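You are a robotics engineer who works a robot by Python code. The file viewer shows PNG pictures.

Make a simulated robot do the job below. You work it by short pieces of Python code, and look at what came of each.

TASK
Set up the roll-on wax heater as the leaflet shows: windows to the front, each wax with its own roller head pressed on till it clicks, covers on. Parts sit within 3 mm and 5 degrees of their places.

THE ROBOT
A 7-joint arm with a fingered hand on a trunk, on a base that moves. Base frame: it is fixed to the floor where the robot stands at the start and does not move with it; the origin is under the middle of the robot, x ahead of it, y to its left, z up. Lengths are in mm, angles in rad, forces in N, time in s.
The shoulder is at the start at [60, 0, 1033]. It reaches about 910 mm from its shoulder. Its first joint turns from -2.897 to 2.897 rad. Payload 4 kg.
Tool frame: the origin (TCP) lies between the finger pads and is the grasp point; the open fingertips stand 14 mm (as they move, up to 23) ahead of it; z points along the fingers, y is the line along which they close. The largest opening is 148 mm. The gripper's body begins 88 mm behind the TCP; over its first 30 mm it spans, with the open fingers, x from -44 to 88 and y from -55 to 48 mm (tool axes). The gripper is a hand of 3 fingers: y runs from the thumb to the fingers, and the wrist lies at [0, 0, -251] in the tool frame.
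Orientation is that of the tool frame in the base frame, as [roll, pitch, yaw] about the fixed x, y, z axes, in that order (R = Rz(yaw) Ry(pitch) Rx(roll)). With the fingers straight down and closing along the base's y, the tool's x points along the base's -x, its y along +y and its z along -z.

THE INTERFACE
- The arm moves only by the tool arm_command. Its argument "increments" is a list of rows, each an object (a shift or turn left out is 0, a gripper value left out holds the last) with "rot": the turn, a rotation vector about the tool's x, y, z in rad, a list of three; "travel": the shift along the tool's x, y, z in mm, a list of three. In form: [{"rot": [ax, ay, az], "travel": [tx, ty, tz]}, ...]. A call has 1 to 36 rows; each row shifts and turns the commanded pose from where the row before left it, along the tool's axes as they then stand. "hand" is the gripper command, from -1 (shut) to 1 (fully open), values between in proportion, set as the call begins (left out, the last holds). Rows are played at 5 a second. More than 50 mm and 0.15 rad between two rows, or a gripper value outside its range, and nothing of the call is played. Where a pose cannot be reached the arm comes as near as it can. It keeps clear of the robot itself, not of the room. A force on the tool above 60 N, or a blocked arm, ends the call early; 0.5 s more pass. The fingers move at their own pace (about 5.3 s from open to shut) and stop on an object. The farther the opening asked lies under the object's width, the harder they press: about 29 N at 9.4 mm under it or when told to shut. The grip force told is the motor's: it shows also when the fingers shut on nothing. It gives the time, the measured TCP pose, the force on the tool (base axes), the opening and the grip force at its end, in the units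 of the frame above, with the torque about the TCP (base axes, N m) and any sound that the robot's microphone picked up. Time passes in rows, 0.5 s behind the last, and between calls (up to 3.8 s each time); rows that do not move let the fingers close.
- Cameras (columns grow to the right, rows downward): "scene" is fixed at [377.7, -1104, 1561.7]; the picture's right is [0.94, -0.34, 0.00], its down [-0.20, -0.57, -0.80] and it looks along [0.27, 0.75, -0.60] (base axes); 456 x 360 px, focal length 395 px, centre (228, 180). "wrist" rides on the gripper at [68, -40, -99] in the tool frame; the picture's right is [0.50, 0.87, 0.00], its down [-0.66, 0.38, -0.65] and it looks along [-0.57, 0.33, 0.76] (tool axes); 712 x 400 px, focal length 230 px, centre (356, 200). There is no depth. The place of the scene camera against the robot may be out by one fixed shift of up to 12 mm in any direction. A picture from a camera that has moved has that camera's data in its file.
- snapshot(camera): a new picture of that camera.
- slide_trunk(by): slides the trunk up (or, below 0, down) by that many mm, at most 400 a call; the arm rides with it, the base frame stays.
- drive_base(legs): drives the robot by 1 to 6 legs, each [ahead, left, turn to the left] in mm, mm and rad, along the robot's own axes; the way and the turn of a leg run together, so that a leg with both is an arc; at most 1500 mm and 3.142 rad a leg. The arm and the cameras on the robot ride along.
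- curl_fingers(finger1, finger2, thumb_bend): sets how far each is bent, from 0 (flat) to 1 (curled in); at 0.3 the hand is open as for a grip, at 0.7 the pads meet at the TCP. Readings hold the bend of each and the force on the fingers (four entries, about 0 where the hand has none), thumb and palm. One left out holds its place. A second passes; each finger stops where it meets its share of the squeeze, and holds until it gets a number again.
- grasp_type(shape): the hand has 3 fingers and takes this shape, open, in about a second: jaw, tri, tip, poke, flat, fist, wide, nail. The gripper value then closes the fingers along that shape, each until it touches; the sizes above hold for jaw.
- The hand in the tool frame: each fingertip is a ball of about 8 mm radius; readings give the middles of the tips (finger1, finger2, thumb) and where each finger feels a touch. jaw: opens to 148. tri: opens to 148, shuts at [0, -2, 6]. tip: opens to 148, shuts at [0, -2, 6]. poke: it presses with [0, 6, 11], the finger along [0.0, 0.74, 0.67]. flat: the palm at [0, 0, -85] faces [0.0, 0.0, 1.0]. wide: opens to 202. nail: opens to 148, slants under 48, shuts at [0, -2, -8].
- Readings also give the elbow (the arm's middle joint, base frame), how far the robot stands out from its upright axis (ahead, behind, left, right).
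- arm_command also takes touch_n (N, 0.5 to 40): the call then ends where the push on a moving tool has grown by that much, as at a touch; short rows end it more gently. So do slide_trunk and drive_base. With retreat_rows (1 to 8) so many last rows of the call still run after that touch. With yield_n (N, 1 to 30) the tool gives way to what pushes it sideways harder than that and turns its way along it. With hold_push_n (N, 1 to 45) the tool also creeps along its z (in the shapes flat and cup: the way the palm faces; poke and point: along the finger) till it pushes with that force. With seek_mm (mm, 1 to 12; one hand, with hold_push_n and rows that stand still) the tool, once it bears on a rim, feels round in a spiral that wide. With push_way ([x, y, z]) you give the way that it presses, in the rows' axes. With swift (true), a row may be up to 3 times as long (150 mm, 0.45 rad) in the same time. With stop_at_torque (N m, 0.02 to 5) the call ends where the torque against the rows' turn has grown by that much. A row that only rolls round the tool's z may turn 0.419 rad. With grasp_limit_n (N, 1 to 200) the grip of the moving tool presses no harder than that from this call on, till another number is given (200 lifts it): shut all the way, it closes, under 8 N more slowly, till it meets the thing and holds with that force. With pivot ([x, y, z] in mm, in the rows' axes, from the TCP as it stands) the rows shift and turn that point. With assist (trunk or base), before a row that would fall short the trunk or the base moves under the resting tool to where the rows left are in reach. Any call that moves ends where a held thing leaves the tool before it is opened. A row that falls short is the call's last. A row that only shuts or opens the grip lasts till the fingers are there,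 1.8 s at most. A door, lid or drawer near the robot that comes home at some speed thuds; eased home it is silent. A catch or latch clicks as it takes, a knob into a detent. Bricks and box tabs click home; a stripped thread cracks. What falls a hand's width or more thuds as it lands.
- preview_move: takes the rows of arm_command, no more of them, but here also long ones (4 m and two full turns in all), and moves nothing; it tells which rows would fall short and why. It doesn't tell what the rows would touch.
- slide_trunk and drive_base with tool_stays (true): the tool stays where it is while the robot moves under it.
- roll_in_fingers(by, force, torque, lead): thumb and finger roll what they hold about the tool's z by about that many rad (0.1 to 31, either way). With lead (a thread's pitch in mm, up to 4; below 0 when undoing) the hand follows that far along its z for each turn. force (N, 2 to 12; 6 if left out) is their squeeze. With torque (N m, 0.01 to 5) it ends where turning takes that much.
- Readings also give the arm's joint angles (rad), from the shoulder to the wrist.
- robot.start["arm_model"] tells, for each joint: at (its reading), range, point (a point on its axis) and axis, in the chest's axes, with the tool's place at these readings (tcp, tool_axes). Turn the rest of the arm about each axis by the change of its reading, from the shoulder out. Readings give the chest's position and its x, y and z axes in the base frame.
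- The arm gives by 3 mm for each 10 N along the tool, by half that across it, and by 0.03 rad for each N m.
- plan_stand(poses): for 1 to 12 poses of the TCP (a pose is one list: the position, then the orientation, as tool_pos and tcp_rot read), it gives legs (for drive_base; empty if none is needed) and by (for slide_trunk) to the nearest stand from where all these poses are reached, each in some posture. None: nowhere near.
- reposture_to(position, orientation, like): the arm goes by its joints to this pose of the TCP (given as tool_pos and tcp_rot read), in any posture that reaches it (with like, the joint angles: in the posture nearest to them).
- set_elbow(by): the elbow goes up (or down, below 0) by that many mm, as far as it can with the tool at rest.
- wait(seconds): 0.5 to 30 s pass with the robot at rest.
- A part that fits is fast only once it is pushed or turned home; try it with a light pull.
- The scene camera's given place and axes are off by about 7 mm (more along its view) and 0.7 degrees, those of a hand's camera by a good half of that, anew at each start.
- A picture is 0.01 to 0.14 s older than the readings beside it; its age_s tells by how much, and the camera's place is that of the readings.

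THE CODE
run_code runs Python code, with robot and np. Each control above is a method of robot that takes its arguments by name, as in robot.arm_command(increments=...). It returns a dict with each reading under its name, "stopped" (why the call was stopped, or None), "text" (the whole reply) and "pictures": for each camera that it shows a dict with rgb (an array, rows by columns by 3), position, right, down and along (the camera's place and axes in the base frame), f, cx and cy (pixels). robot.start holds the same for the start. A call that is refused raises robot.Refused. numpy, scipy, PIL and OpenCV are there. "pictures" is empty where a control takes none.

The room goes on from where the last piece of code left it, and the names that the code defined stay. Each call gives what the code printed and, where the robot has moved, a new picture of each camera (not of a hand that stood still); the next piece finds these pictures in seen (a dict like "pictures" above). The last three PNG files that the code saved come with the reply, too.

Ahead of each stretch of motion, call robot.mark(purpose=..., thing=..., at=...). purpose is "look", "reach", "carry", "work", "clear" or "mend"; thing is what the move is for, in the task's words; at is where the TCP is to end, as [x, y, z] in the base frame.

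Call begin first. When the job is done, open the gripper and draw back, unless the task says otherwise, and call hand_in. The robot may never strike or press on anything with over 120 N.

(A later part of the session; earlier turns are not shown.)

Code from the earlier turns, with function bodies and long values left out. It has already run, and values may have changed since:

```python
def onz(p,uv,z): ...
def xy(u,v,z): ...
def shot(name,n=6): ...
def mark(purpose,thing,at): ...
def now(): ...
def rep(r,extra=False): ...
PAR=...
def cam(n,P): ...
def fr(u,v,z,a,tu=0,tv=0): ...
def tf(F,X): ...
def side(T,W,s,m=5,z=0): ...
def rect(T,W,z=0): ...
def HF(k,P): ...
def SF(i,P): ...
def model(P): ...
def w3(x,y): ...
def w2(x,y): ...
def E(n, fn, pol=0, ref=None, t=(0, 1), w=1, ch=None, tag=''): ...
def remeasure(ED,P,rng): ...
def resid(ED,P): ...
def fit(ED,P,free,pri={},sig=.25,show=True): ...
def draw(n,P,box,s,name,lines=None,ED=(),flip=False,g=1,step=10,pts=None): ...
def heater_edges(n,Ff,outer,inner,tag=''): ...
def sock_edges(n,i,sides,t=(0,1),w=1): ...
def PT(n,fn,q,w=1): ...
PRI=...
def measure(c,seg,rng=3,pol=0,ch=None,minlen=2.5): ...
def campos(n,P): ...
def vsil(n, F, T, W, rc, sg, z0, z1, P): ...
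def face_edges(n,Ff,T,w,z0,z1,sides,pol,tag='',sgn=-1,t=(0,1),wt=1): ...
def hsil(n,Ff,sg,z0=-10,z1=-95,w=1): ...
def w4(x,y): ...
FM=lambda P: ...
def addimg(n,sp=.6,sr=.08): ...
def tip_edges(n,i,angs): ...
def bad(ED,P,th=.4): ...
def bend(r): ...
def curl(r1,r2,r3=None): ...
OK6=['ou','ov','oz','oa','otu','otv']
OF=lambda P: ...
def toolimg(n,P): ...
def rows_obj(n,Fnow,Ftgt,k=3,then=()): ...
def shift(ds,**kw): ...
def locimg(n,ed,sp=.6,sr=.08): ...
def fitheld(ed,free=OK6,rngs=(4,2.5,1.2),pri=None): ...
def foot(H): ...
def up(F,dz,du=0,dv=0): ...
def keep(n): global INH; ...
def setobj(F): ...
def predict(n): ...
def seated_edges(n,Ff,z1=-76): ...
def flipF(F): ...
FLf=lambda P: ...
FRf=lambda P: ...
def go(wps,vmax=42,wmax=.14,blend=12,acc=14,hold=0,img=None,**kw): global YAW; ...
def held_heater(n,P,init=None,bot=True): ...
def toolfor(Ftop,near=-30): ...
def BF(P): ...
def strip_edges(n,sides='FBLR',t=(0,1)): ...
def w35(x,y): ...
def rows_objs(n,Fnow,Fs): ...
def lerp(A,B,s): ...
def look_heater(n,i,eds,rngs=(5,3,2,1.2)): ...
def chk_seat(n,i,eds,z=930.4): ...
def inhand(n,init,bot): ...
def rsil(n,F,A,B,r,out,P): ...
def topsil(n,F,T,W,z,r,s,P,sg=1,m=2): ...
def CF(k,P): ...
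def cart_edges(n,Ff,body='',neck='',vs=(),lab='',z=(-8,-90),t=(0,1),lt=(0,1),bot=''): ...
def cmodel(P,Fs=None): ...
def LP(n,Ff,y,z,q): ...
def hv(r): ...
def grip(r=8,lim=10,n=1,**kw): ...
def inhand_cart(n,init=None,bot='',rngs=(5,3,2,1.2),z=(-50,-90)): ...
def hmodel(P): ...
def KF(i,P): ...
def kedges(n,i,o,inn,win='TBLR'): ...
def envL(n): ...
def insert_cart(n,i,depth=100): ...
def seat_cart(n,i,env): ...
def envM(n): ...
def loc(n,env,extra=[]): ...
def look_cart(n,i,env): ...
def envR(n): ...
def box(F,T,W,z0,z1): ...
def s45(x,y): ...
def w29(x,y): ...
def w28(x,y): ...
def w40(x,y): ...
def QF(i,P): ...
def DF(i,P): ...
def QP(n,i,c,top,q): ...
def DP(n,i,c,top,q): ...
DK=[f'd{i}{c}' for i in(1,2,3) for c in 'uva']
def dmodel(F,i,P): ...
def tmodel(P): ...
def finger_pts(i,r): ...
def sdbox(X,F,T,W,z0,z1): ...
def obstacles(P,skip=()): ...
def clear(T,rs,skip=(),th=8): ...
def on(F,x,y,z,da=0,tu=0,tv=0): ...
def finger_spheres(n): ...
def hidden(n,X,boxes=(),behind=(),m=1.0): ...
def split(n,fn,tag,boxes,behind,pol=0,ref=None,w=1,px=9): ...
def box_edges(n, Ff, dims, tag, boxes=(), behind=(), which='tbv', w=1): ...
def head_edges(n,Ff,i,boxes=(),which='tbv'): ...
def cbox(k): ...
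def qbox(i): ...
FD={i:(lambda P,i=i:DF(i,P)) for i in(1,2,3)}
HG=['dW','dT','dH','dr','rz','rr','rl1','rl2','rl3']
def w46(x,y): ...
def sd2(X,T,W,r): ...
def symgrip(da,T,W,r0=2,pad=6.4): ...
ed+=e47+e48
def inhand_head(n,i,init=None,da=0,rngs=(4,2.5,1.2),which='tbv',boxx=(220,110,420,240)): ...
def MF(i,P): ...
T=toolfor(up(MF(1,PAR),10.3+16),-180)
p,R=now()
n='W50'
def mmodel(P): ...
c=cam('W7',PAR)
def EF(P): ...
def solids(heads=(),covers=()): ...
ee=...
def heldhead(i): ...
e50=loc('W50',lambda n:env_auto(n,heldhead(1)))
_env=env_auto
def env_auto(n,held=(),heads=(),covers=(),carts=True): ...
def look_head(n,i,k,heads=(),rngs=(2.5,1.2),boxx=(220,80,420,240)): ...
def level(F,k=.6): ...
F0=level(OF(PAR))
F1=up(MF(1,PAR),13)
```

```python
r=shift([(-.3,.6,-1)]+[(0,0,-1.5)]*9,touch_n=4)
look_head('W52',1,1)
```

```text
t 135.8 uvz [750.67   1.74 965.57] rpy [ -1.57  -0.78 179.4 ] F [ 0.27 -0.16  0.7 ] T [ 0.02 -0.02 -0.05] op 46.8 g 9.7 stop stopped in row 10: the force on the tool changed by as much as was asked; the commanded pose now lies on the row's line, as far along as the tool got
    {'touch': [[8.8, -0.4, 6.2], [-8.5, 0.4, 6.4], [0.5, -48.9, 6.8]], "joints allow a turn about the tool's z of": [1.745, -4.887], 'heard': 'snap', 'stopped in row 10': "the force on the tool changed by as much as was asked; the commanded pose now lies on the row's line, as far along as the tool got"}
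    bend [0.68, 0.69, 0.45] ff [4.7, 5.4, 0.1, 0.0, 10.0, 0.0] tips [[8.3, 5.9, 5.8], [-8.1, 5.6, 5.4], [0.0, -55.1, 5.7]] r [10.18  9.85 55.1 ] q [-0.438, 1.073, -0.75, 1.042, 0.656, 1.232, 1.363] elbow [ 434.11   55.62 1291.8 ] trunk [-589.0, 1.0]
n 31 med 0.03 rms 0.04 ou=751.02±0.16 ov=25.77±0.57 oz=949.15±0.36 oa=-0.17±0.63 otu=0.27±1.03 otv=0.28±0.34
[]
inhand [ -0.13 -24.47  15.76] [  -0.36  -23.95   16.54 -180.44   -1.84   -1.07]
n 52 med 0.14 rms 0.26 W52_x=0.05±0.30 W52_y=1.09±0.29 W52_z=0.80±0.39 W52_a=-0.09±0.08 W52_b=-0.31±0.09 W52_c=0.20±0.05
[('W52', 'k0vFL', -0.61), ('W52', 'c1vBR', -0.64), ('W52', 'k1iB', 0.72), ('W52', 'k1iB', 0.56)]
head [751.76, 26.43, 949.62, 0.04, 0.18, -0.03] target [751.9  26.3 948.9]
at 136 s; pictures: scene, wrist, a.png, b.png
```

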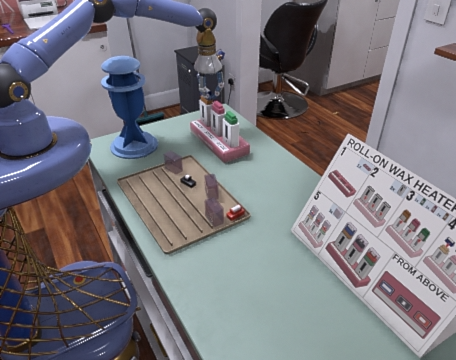

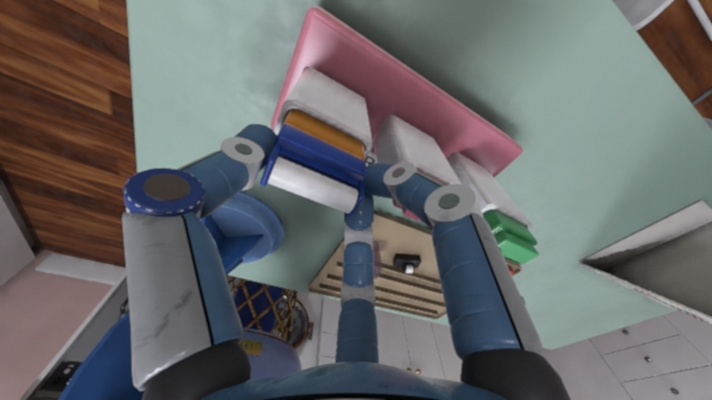

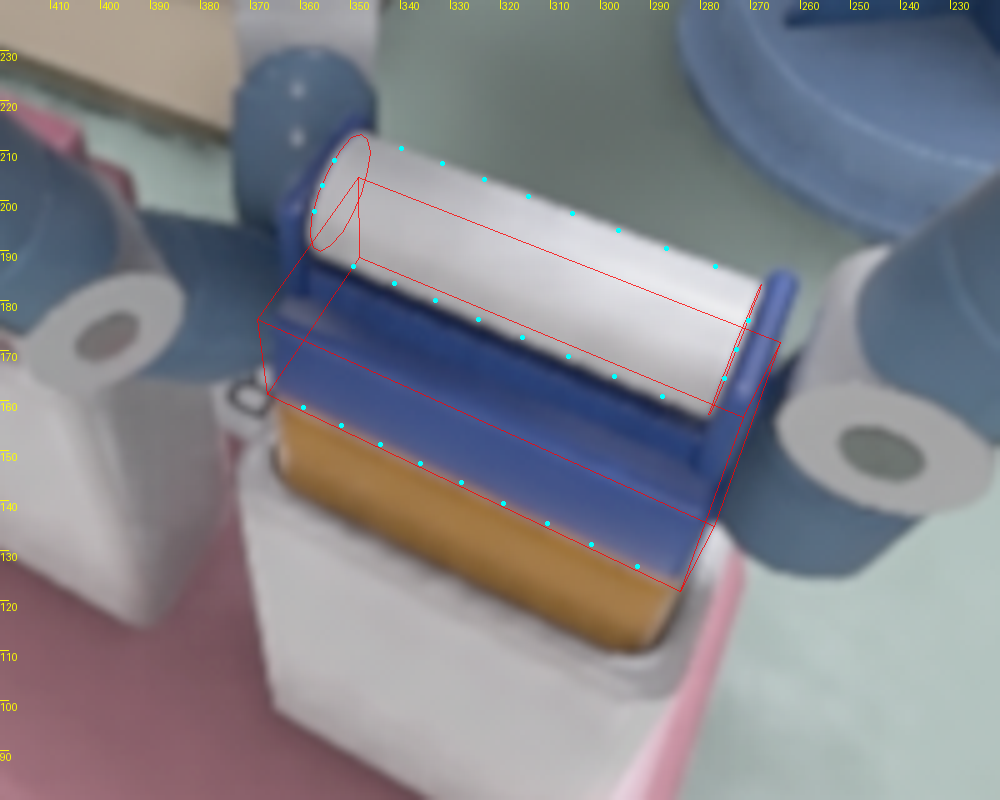

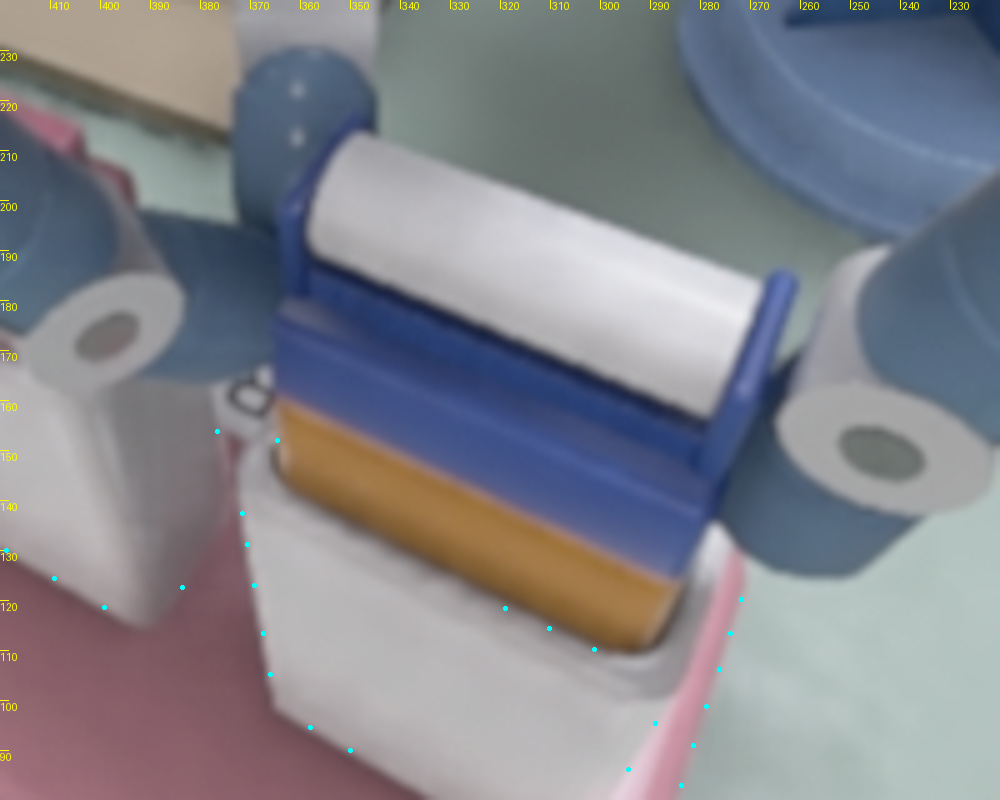

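```python
def press_pull(name,tag):
    p,R=now();mark('work',name,xy(*p))
    r=shift([(0,0,-1.2)]*4,touch_n=9)
    z=now()[0][2];f=r['contact_force'][2]
    r=shift([(0,0,(3+max(f,0)*.35)/2)]*2+[(0,0,0)]*3)
    shot(tag);return z
z=press_pull('blue roller head','W53')
look_head('W53',1,1)
```

```text
t 137.0 uvz [751.62   0.82 965.38] rpy [ -1.39  -1.   179.39] F [-0.39 -0.43  8.8 ] T [0.18 0.04 0.02] op 46.4 g 10.0 stop None
    {'touch': [[8.2, 0.9, 6.1], [-7.5, 0.3, 5.5], [-0.3, -49.6, 5.5]], "joints allow a turn about the tool's z of": [1.745, -4.887]}
    bend [0.69, 0.69, 0.45] ff [5.0, 5.6, 0.0, 0.0, 10.3, 0.0] tips [[8.3, 5.7, 6.4], [-8.1, 5.6, 5.4], [0.0, -55.1, 5.7]] r [10.07  9.85 55.1 ] q [-0.435, 1.077, -0.747, 1.038, 0.66, 1.229, 1.361] elbow [ 434.53   54.11 1292.7 ] trunk [-589.0, 1.0]
t 138.0 uvz [752.03   1.14 966.7 ] rpy [ -1.62  -0.79 179.43] F [ 0.94  0.12 -1.6 ] T [-0.02 -0.03  0.03] op 46.9 g 9.5 stop None
    {'mean force': [-0.17, -0.33, -1.1], 'touch': [[9.3, -0.2, 5.5], [-7.8, 0.9, 5.6], [-0.4, -50.1, 6.8]], "joints allow a turn about the tool's z of": [1.745, -4.887]}
    bend [0.68, 0.68, 0.45] ff [4.5, 4.9, 0.0, 0.1, 9.7, 0.0] tips [[9.0, 5.6, 6.0], [-8.1, 5.6, 5.4], [0.0, -55.1, 5.7]] r [10.6   9.85 55.1 ] q [-0.436, 1.073, -0.749, 1.037, 0.654, 1.236, 1.367] elbow [ 435.23   52.54 1289.5 ] trunk [-589.0, 1.0]
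n 31 med 0.02 rms 0.04 ou=752.37±0.17 ov=25.34±0.57 oz=950.12±0.36 oa=-0.31±0.62 otu=0.54±1.03 otv=0.55±0.34
[]
inhand [ -0.13 -24.66  15.89] [  -0.37  -24.04   16.81 -180.27   -2.15   -1.34]
n 50 med 0.1 rms 0.26 W53_x=-0.55±0.29 W53_y=0.86±0.32 W53_z=0.66±0.37 W53_a=0.02±0.08 W53_b=-0.26±0.09 W53_c=0.18±0.05
[('W53', 'k0vFL', -0.68), ('W53', 'k1vBL', -0.52), ('W53', 'k-1iB', 0.51), ('W53', 'k1iB', 0.69)]
head [752.4, 26.02, 950.47, -0.13, 0.55, 0.29] target [751.9  26.3 948.9]
at 138 s; pictures: scene, wrist, a.png, b.png
```

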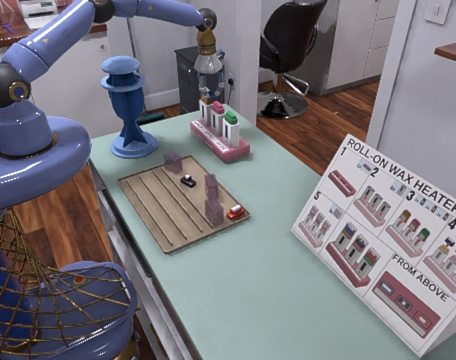

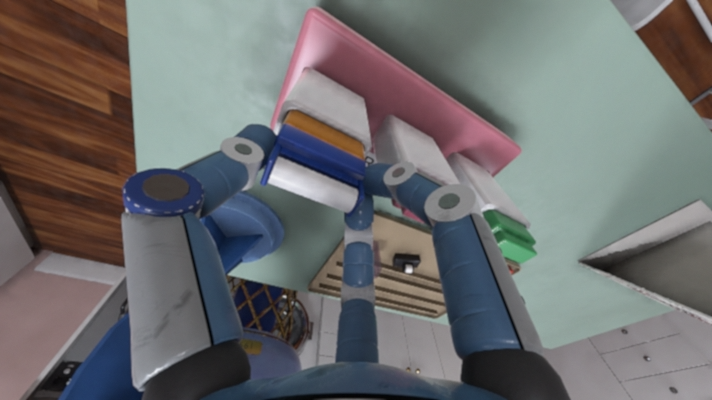

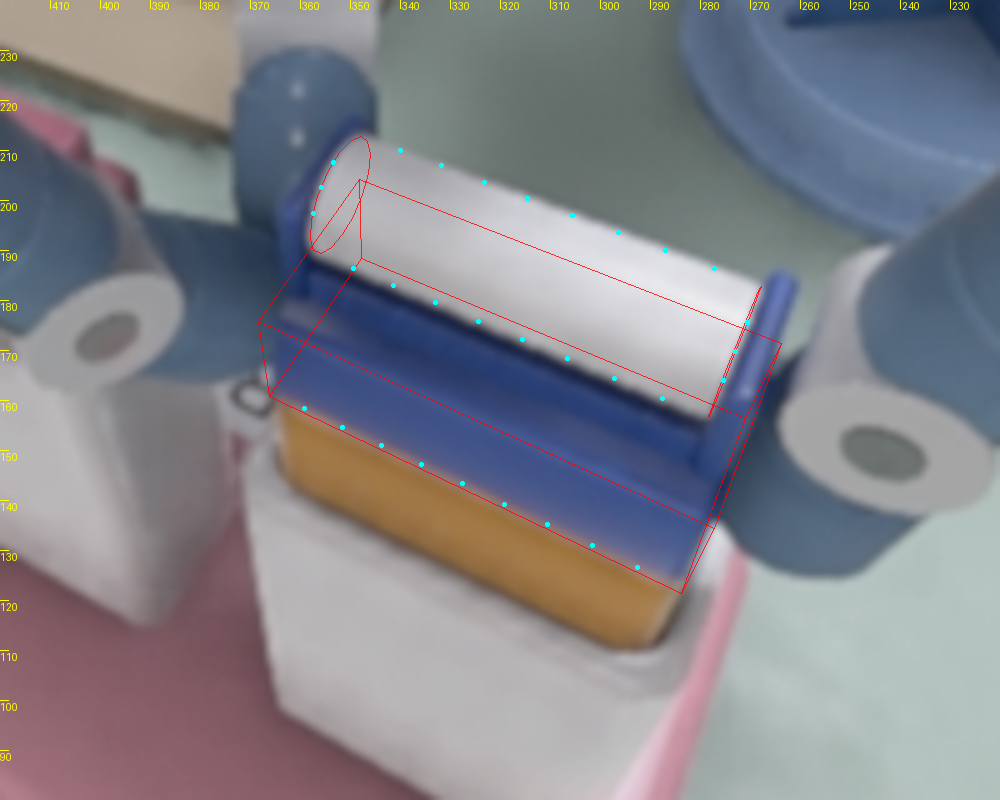

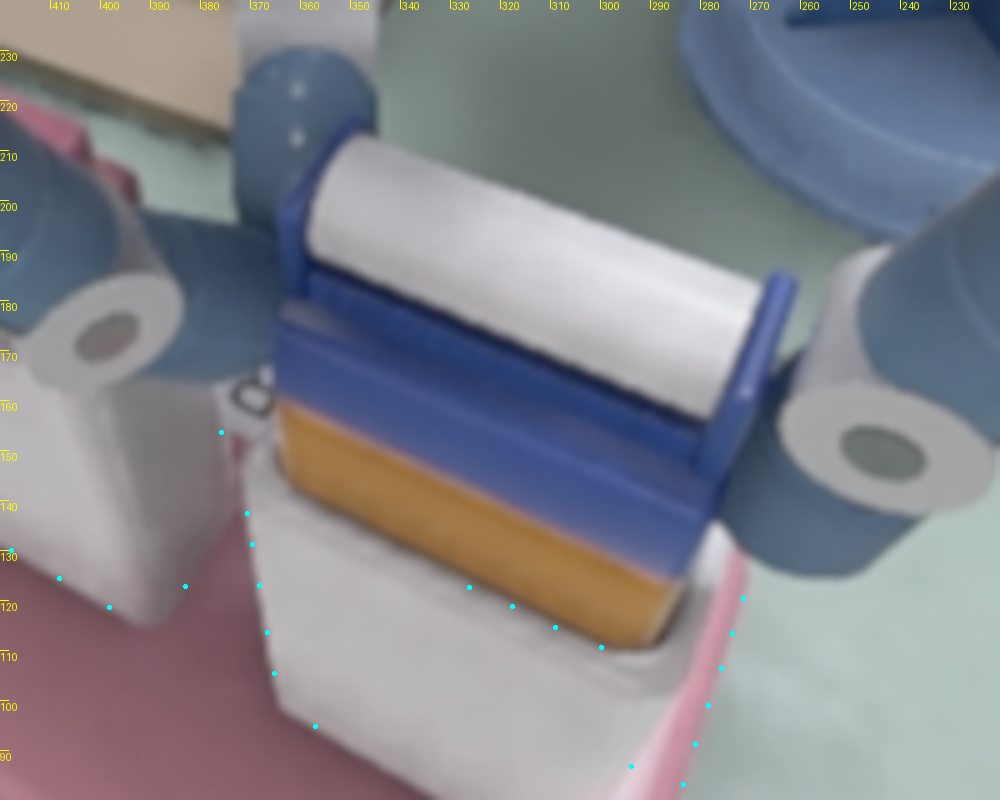

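```python
mark('clear','blue roller head',xy(752,-3,1010))
r=rep(robot.curl_fingers(thumb_bend=.41),True)
sk=('d1','r1')
for name,T,rs in [('ends thumb left',on(DF(2,PAR),0,-30.7,17,-180),(9.5,9.5,66)),('ends thumb right',on(DF(2,PAR),0,30.7,17,0),(9.5,9.5,66)),('across thumb front',on(DF(2,PAR),17.5,0,17,-90),(9.5,9.5,41)),('across thumb back',on(DF(2,PAR),-17.5,0,17,-270),(9.5,9.5,41))]:
    print('black',name,T[3],clear(T,rs,sk))
for z in(17,19):
  for name,T,rs in [('thumb left',on(DF(3,PAR),-16.5,0,z,-270),(9.5,9.5,41)),('thumb left y3',on(DF(3,PAR),-16.5,-3,z,-270),(9.5,9.5,41)),('thumb right',on(DF(3,PAR),17,-10,z,-90),(9.5,9.5,38))]:
    print('red',z,name,T[3],clear(T,rs,sk))
draw('W46',PAR,(520,170,660,320),7,'a.png',dmodel(DF(3,PAR),3,PAR)+sum([box(*obstacles(PAR)[k]) for k in('back','right')],[]),flip=True)
draw('W41',PAR,(110,80,230,200),8,'b.png',dmodel(DF(3,PAR),3,PAR)+[tf(obstacles(PAR)['right'][0],[[-60,2,z],[30,2,z]]) for z in(0,11)],flip=True)
```

```text
t 139.0 uvz [751.97  -0.11 966.68] rpy [ -1.62  -0.81 179.47] F [-0.69 -1.39  0.4 ] T [ 0.   -0.04 -0.01] op 53.5 g 1.1 stop None
    {'mean force': [-0.08, -0.6, -0.44], 'touch': [None, [-7.2, -5.2, 3.5], None]}
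    bend [0.69, 0.7, 0.42] ff [0.0, 1.1, 0.0, 0.0, 0.3, 0.0] tips [[8.6, 3.6, 5.9], [-7.7, 1.4, 4.5], [-0.2, -63.7, 6.5]] r [ 9.32  7.83 63.7 ] q [-0.436, 1.073, -0.749, 1.037, 0.654, 1.236, 1.365] elbow [ 435.23   52.54 1289.5 ] trunk [-589.0, 1.0]
black ends thumb left -160.68896867195403 {'f0-q2': 7.2, 'f0-d2': 2.7, 'f1-d2': 2.7, 'f2-d2': 2.2}
black ends thumb right 19.311031328045967 {'f0-d2': 2.7, 'f0-rail': 2.1, 'f1-q1': -2.2, 'f1-d2': 2.7, 'f2-d2': 2.2}
black across thumb front -70.68896867195403 {'f0-d2': 2.7, 'f0-r2': 7.2, 'f1-d2': 2.7, 'f1-r2': 7.2, 'f2-d2': 4.0, 'f2-rail': 4.0}
black across thumb back -250.68896867195403 {'f0-d2': 2.7, 'f0-r2': 7.2, 'f0-rail': 7.5, 'f1-d2': 2.7, 'f1-r2': 7.2, 'f1-rail': 0.1, 'f2-d2': 4.0}
red 17 thumb left -172.82097037159457 {'f0-d3': 1.7, 'f0-r3': 6.3, 'f0-back': 6.1, 'f0-right': -1.3, 'f1-d3': 1.7, 'f1-r3': 6.2, 'f1-right': -3.1, 'f2-d3': 5.0}
red 17 thumb left y3 -172.82097037159457 {'f0-d3': 1.7, 'f0-r3': 6.3, 'f0-back': 4.2, 'f0-right': -1.1, 'f1-d3': 1.7, 'f1-r3': 6.2, 'f1-right': -2.9, 'f2-d3': 5.0}
red 17 thumb right 7.179029628405431 {'f0-q3': -0.8, 'f0-d3': 2.2, 'f0-r3': 6.8, 'f1-d3': 2.2, 'f1-r3': 7.0, 'f1-back': 3.2, 'f2-d3': 1.5, 'f2-r3': 6.0, 'f2-right': -0.4}
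red 19 thumb left -172.82097037159457 {'f0-d3': 1.7, 'f0-r3': 6.3, 'f0-back': 7.7, 'f0-right': -0.3, 'f1-d3': 1.7, 'f1-r3': 6.2, 'f1-right': -1.9, 'f2-d3': 5.0}
red 19 thumb left y3 -172.82097037159457 {'f0-d3': 1.7, 'f0-r3': 6.3, 'f0-back': 5.8, 'f0-right': -0.0, 'f1-d3': 1.7, 'f1-r3': 6.2, 'f1-right': -1.7, 'f2-d3': 5.0}
red 19 thumb right 7.179029628405431 {'f0-q3': -0.1, 'f0-d3': 2.2, 'f0-r3': 6.8, 'f1-d3': 2.2, 'f1-r3': 7.0, 'f1-back': 4.6, 'f2-d3': 1.5, 'f2-r3': 6.0, 'f2-right': 0.5}
at 139 s; pictures: scene, wrist, a.png, b.png
```

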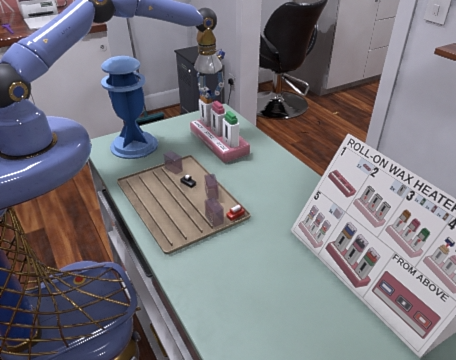

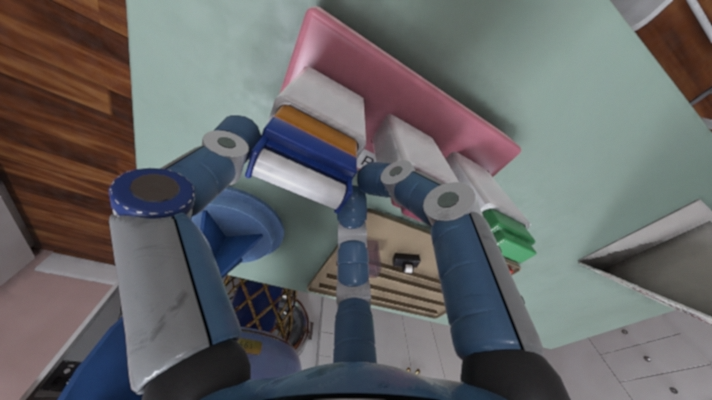

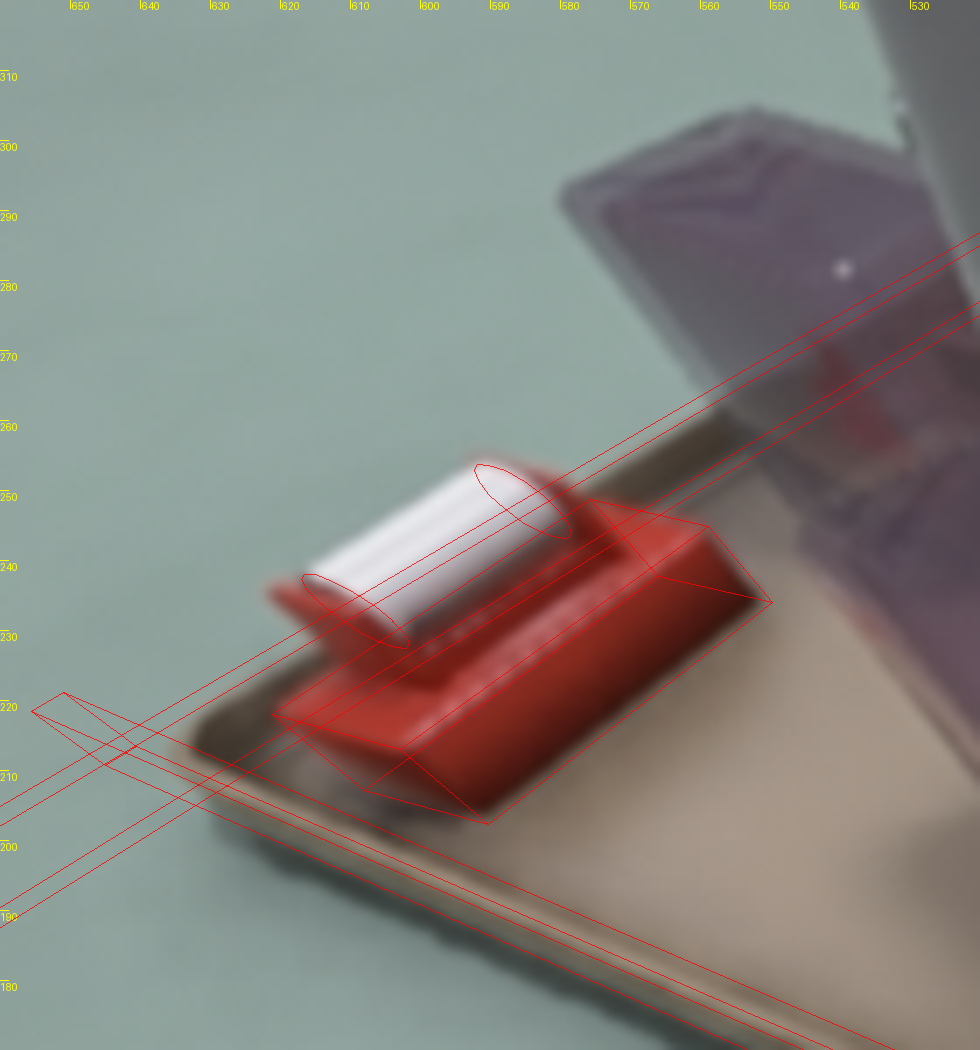

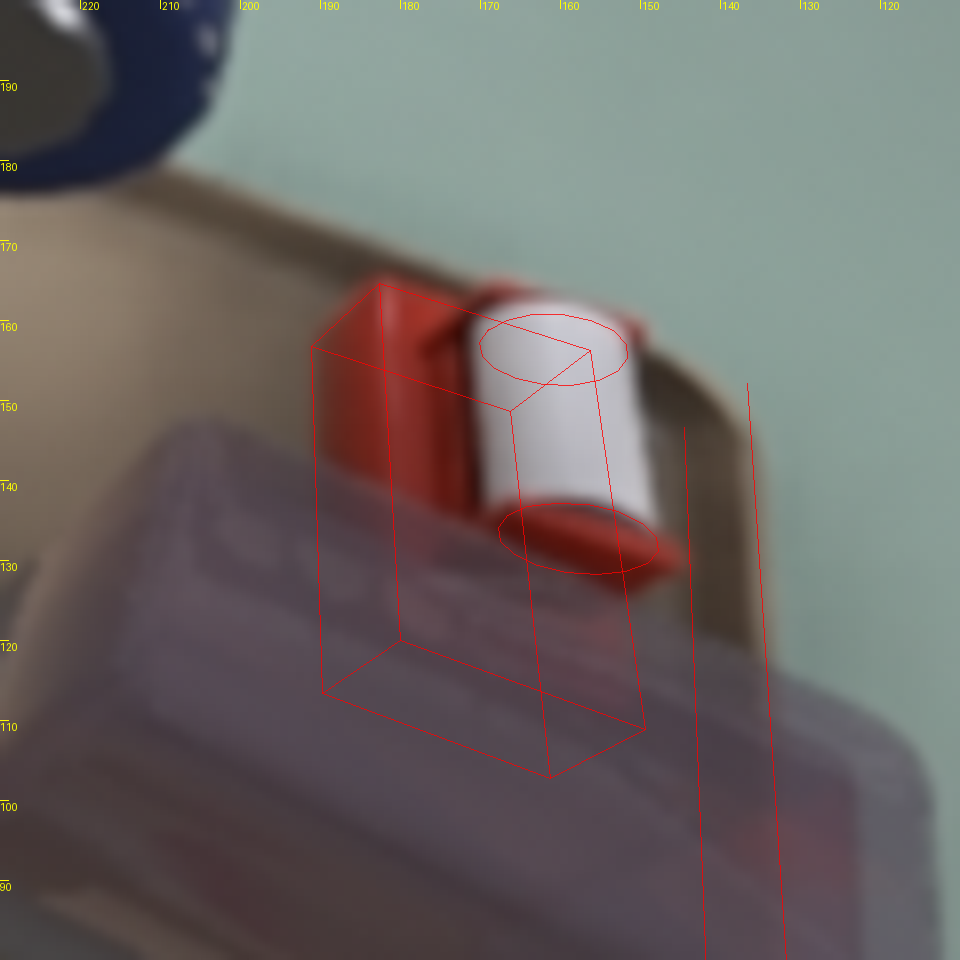

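```python
r=rep(robot.curl_fingers(finger1=.68,finger2=.68,thumb_bend=.39),True)
T=on(DF(2,PAR),0,-30.5,60,-180);print(T,clear(T,(12,12,70),sk),clear(on(DF(2,PAR),0,-30.5,17,-180),(12,12,70),sk))
assert max(r['finger forces'])<1.2
mark('reach','black roller head',xy(T[0],T[1],822))
r=go([(752,-3.5,969,-180.5),(752,-4.5,1020,-180.5),(T[0]+10,T[1]+10,985,T[3]-2),(T[0],T[1],915,T[3]),T],blend=5,acc=7)
n='W54';shot(n)
e54=loc(n,lambda n:head_edges(n,FD[2],2,[qbox(1),qbox(2)]))
draw(n,PAR,(200,30,430,260),4.5,'a.png',dmodel(DF(2,PAR),2,PAR),e54,flip=True,g=.7)
```

```text
t 140.3 uvz [752.01   0.11 966.67] rpy [ -1.62  -0.82 179.46] F [ 0.12 -0.43  1.1 ] T [ 0.03 -0.01  0.01] op 58.9 g 0.3 stop None
    {'mean force': [0.29, -0.57, 0.0], 'touch': [None, [-10.3, -5.7, 6.0], None]}
    bend [0.68, 0.69, 0.4] ff [0.0, 0.7, 0.1, 0.1, 0.0, 0.0] tips [[9.8, 5.5, 6.7], [-11.8, 2.3, 5.6], [-0.2, -66.3, 6.0]] r [11.24 12.02 66.3 ] q [-0.436, 1.073, -0.749, 1.037, 0.654, 1.236, 1.365] elbow [ 435.23   52.54 1289.5 ] trunk [-589.0, 1.0]
[555.0856113140892, -257.8752075174257, 864.928085216147, -160.68896867195403, 0, 0] {} {'f0-q2': 7.5, 'f0-d2': 3.8, 'f1-d2': 3.8, 'f2-d2': 6.1}
t 144.3 uvz [ 553.83 -256.13  865.91] rpy [   0.06    0.08 -160.7 ] F [-0.33  0.37  0.7 ] T [-0.01 -0.01  0.  ] op 58.6 g 0.0 stop None
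    {"joints allow a turn about the tool's z of": [3.142, -4.538]}
    bend [0.68, 0.68, 0.4] ff [0.0, 0.0, 0.1, 0.1, 0.0, 0.1] tips [[9.3, 6.2, 6.3], [-10.2, 6.0, 5.8], [-0.2, -66.3, 6.0]] r [11.18 11.83 66.3 ] q [0.033, 0.848, -0.564, 1.84, 0.705, 0.667, 0.22] elbow [ 415.51  -78.34 1355.7 ] trunk [-589.0, 1.0]
n 27 med 0.18 rms 0.22 W54_x=0.51±0.33 W54_y=0.37±0.31 W54_z=-1.40±0.32 W54_a=0.07±0.11 W54_b=-0.07±0.11 W54_c=0.02±0.11
[]
at 144 s; pictures: scene, wrist, a.png
```

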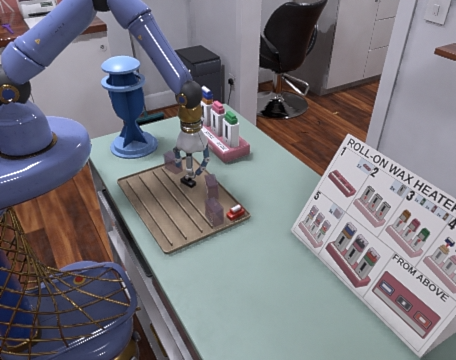

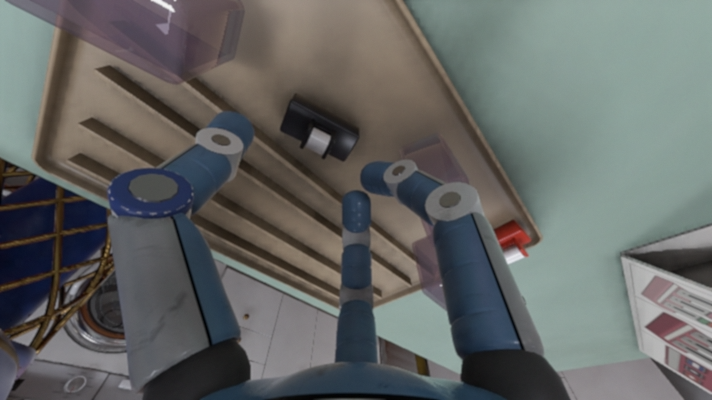

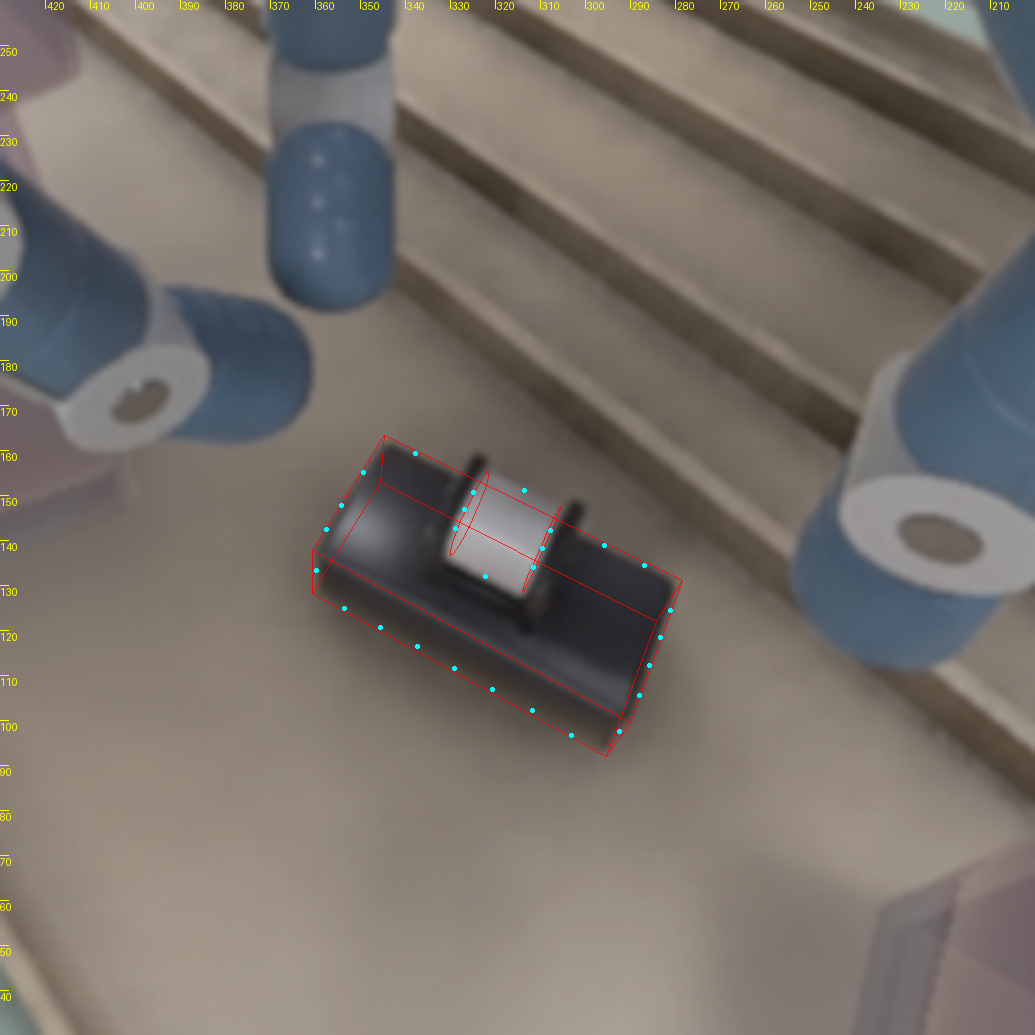

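```python
ed+=e54
for rng in(1.2,): remeasure(e54,PAR,rng);fit(ed,PAR,HG+DK+['tz']+sum([addimg(n,.8,.1) for n in('W46','W29','W47','W48','W54')],[]),PRI,sig=.3,show=False)
print({k:round(PAR[k],2) for k in HG+DK+['tz']+addimg('W54',.8,.1)})
T=on(DF(2,PAR),0,-29.6,17,-180)
r=go([T[:2]+[848,T[3]],T],vmax=5,acc=5,blend=3,img='W54',touch_n=2.5)
assert r['stopped'] is None
n='W55';e55=loc(n,lambda n:head_edges(n,FD[2],2));print(toolimg(n,PAR)[0],T)
r=rep(robot.curl_fingers(finger1=.693,finger2=.693,thumb_bend=.48),True)
eh=inhand_head('W56',2,[0,-24.4,16.5],-180,rngs=(3,2,1.2))
```

```text
{'dW': 49.5, 'dT': 22.98, 'dH': 15.77, 'dr': 1.38, 'rz': 26.44, 'rr': 6.5, 'rl1': 41.23, 'rl2': 11.29, 'rl3': 25.01, 'd1u': 590.41, 'd1v': -148.97, 'd1a': -6.49, 'd2u': 544.86, 'd2v': -229.01, 'd2a': 19.17, 'd3u': 594.71, 'd3v': -431.85, 'd3a': 97.31, 'tz': 805.0, 'W54_x': 0.54, 'W54_y': 0.53, 'W54_z': -0.88, 'W54_a': 0.04, 'W54_b': -0.05, 'W54_c': 0.0}
t 146.6 uvz [ 554.44 -257.68  823.22] rpy [   0.12    0.16 -160.74] F [ 0.65 -0.33 -0.2 ] T [0.02 0.04 0.01] op 58.6 g 0.1 stop None
    {"joints allow a turn about the tool's z of": [3.142, -4.712]}
    bend [0.68, 0.68, 0.4] ff [0.0, 0.0, 0.0, 0.1, 0.1, 0.1] tips [[9.3, 6.2, 6.3], [-10.2, 6.0, 5.8], [-0.2, -66.3, 6.0]] r [11.18 11.83 66.3 ] q [0.072, 0.942, -0.513, 1.813, 0.78, 0.602, 0.162] elbow [ 434.22  -91.35 1324.6 ] trunk [-589.0, 1.0]
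n 30 med 0.1 rms 0.38 W55_x=-0.16±0.25 W55_y=0.73±0.23 W55_z=-0.90±0.23 W55_a=-0.02±0.10 W55_b=-0.03±0.11 W55_c=0.02±0.10
[('W55', 'dtR', -1.29), ('W55', 'dvBL', -0.93), ('W55', 'dvBR', 0.85)]
[ 554.35 -257.    822.32] [554.5783705977158, -256.97168578772806, 822.0014474503452, -160.83117257962562, 0, 0]
t 147.8 uvz [ 554.5  -257.71  823.21] rpy [   0.09    0.12 -160.75] F [-0.63 -0.08  0.6 ] T [-0.01  0.01  0.02] op 46.7 g 10.7 stop None
    {'mean force': [-0.31, 0.44, 0.41], 'touch': [[7.8, 2.4, 5.8], [-9.5, 1.1, 6.6], [-0.6, -47.8, 7.1]]}
    bend [0.68, 0.68, 0.47] ff [4.9, 5.5, 0.1, 0.1, 10.4, 0.0] tips [[8.6, 8.0, 6.6], [-9.1, 7.7, 7.1], [-0.6, -53.6, 7.1]] r [11.75 11.92 53.6 ] q [0.072, 0.942, -0.513, 1.813, 0.78, 0.6, 0.161] elbow [ 434.22  -91.35 1324.6 ] trunk [-589.0, 1.0]
n 16 med 0.04 rms 0.07 ou=546.72±0.33 ov=-233.92±0.79 oz=806.68±0.42 oa=19.28±0.84 otu=0.05±1.33 otv=-0.30±0.63
[]
inhand [  0.52 -24.99  16.58] [  -0.43  -25.05   16.5  -180.03    0.18    0.38]
at 148 s; pictures: scene, wrist, a.png
```

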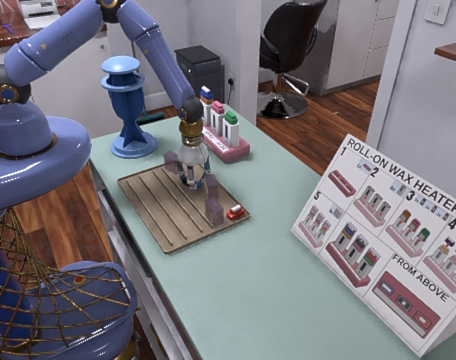

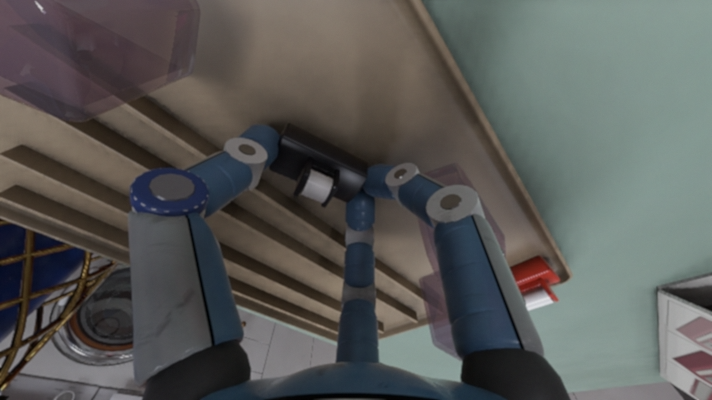

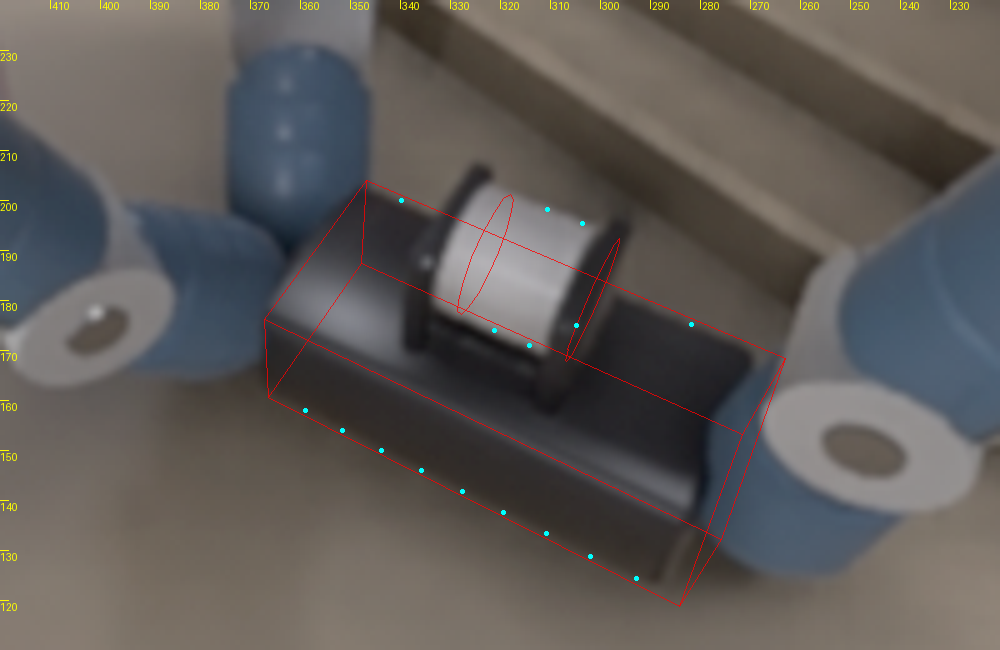

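```python
eh=inhand_head('W56',2,[0.3,-22.7,16.5],-180,rngs=(3,2,1.2))
T=toolfor(up(MF(0,PAR),10.3+14),-180);print(T);T[4:]=np.clip(T[4:]*.6,-1,1)
mark('carry','black roller head',xy(T[0],T[1],966))
p,R=now()
r=go([(p[0],p[1],905,-161),(660,-170,1010,-175),T+[-5,-5,28,0,0,0],T],vmax=36,acc=8,blend=10)
look_head('W57',2,0,heads=(1,))
draw('W57',PAR,(0,0,620,260),2.3,'c.png',[],flip=True,step=20)
```

```text
n 22 med 0.05 rms 0.09 ou=547.80±0.26 ov=-236.78±0.17 oz=806.89±0.48 oa=19.88±0.32 otu=-1.24±0.57 otv=-0.56±0.39
[]
inhand [  0.6  -21.93  16.37] [  -0.79  -22.34   15.79 -180.62    1.49    0.18]
[ 751.52  -80.35  988.99 -179.82    1.48    0.2 ]
t 151.5 uvz [751.62 -80.37 989.16] rpy [   0.58   -0.04 -179.71] F [ 0.53 -0.41  0.3 ] T [-0.01 -0.03  0.03] op 46.7 g 11.0 stop None
    {'touch': [[7.8, 2.2, 5.9], [-8.7, 1.4, 6.6], [0.3, -48.2, 7.1]], "joints allow a turn about the tool's z of": [1.92, -4.712]}
    bend [0.68, 0.68, 0.47] ff [4.9, 5.7, 0.0, 0.1, 10.5, 0.0] tips [[8.6, 8.0, 6.6], [-9.1, 7.7, 7.1], [-0.6, -53.6, 7.1]] r [11.75 11.92 53.6 ] q [-0.269, 1.045, -0.731, 1.002, 0.654, 1.299, 1.213] elbow [ 444.24    2.7  1300.5 ] trunk [-589.0, 1.0]
n 23 med 0.04 rms 0.1 ou=752.15±0.22 ov=-57.54±0.17 oz=972.83±0.45 oa=0.84±0.30 otu=0.52±0.43 otv=-0.85±0.46
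[]
inhand [  0.63 -22.67  16.56] [  -0.62  -22.68   16.54 -180.56    0.07    0.81]
n 75 med 0.21 rms 0.32 W57_x=0.22±0.25 W57_y=0.84±0.27 W57_z=1.35±0.27 W57_a=0.11±0.07 W57_b=-0.48±0.07 W57_c=0.06±0.05
[('W57', 'k-1vFL', -0.67), ('W57', 'k-1vFL', -0.63), ('W57', 'k0vBL', 0.69), ('W57', 'k1vBL', -0.65), ('W57', 'k0iB', 0.79), ('W57', 'k1iR', 0.71)]
head [753.35, -56.55, 973.59, 0.91, 0.63, -1.33] target [752.  -58.  948.9]
at 151 s; pictures: scene, wrist, a.png, b.png, c.png
```

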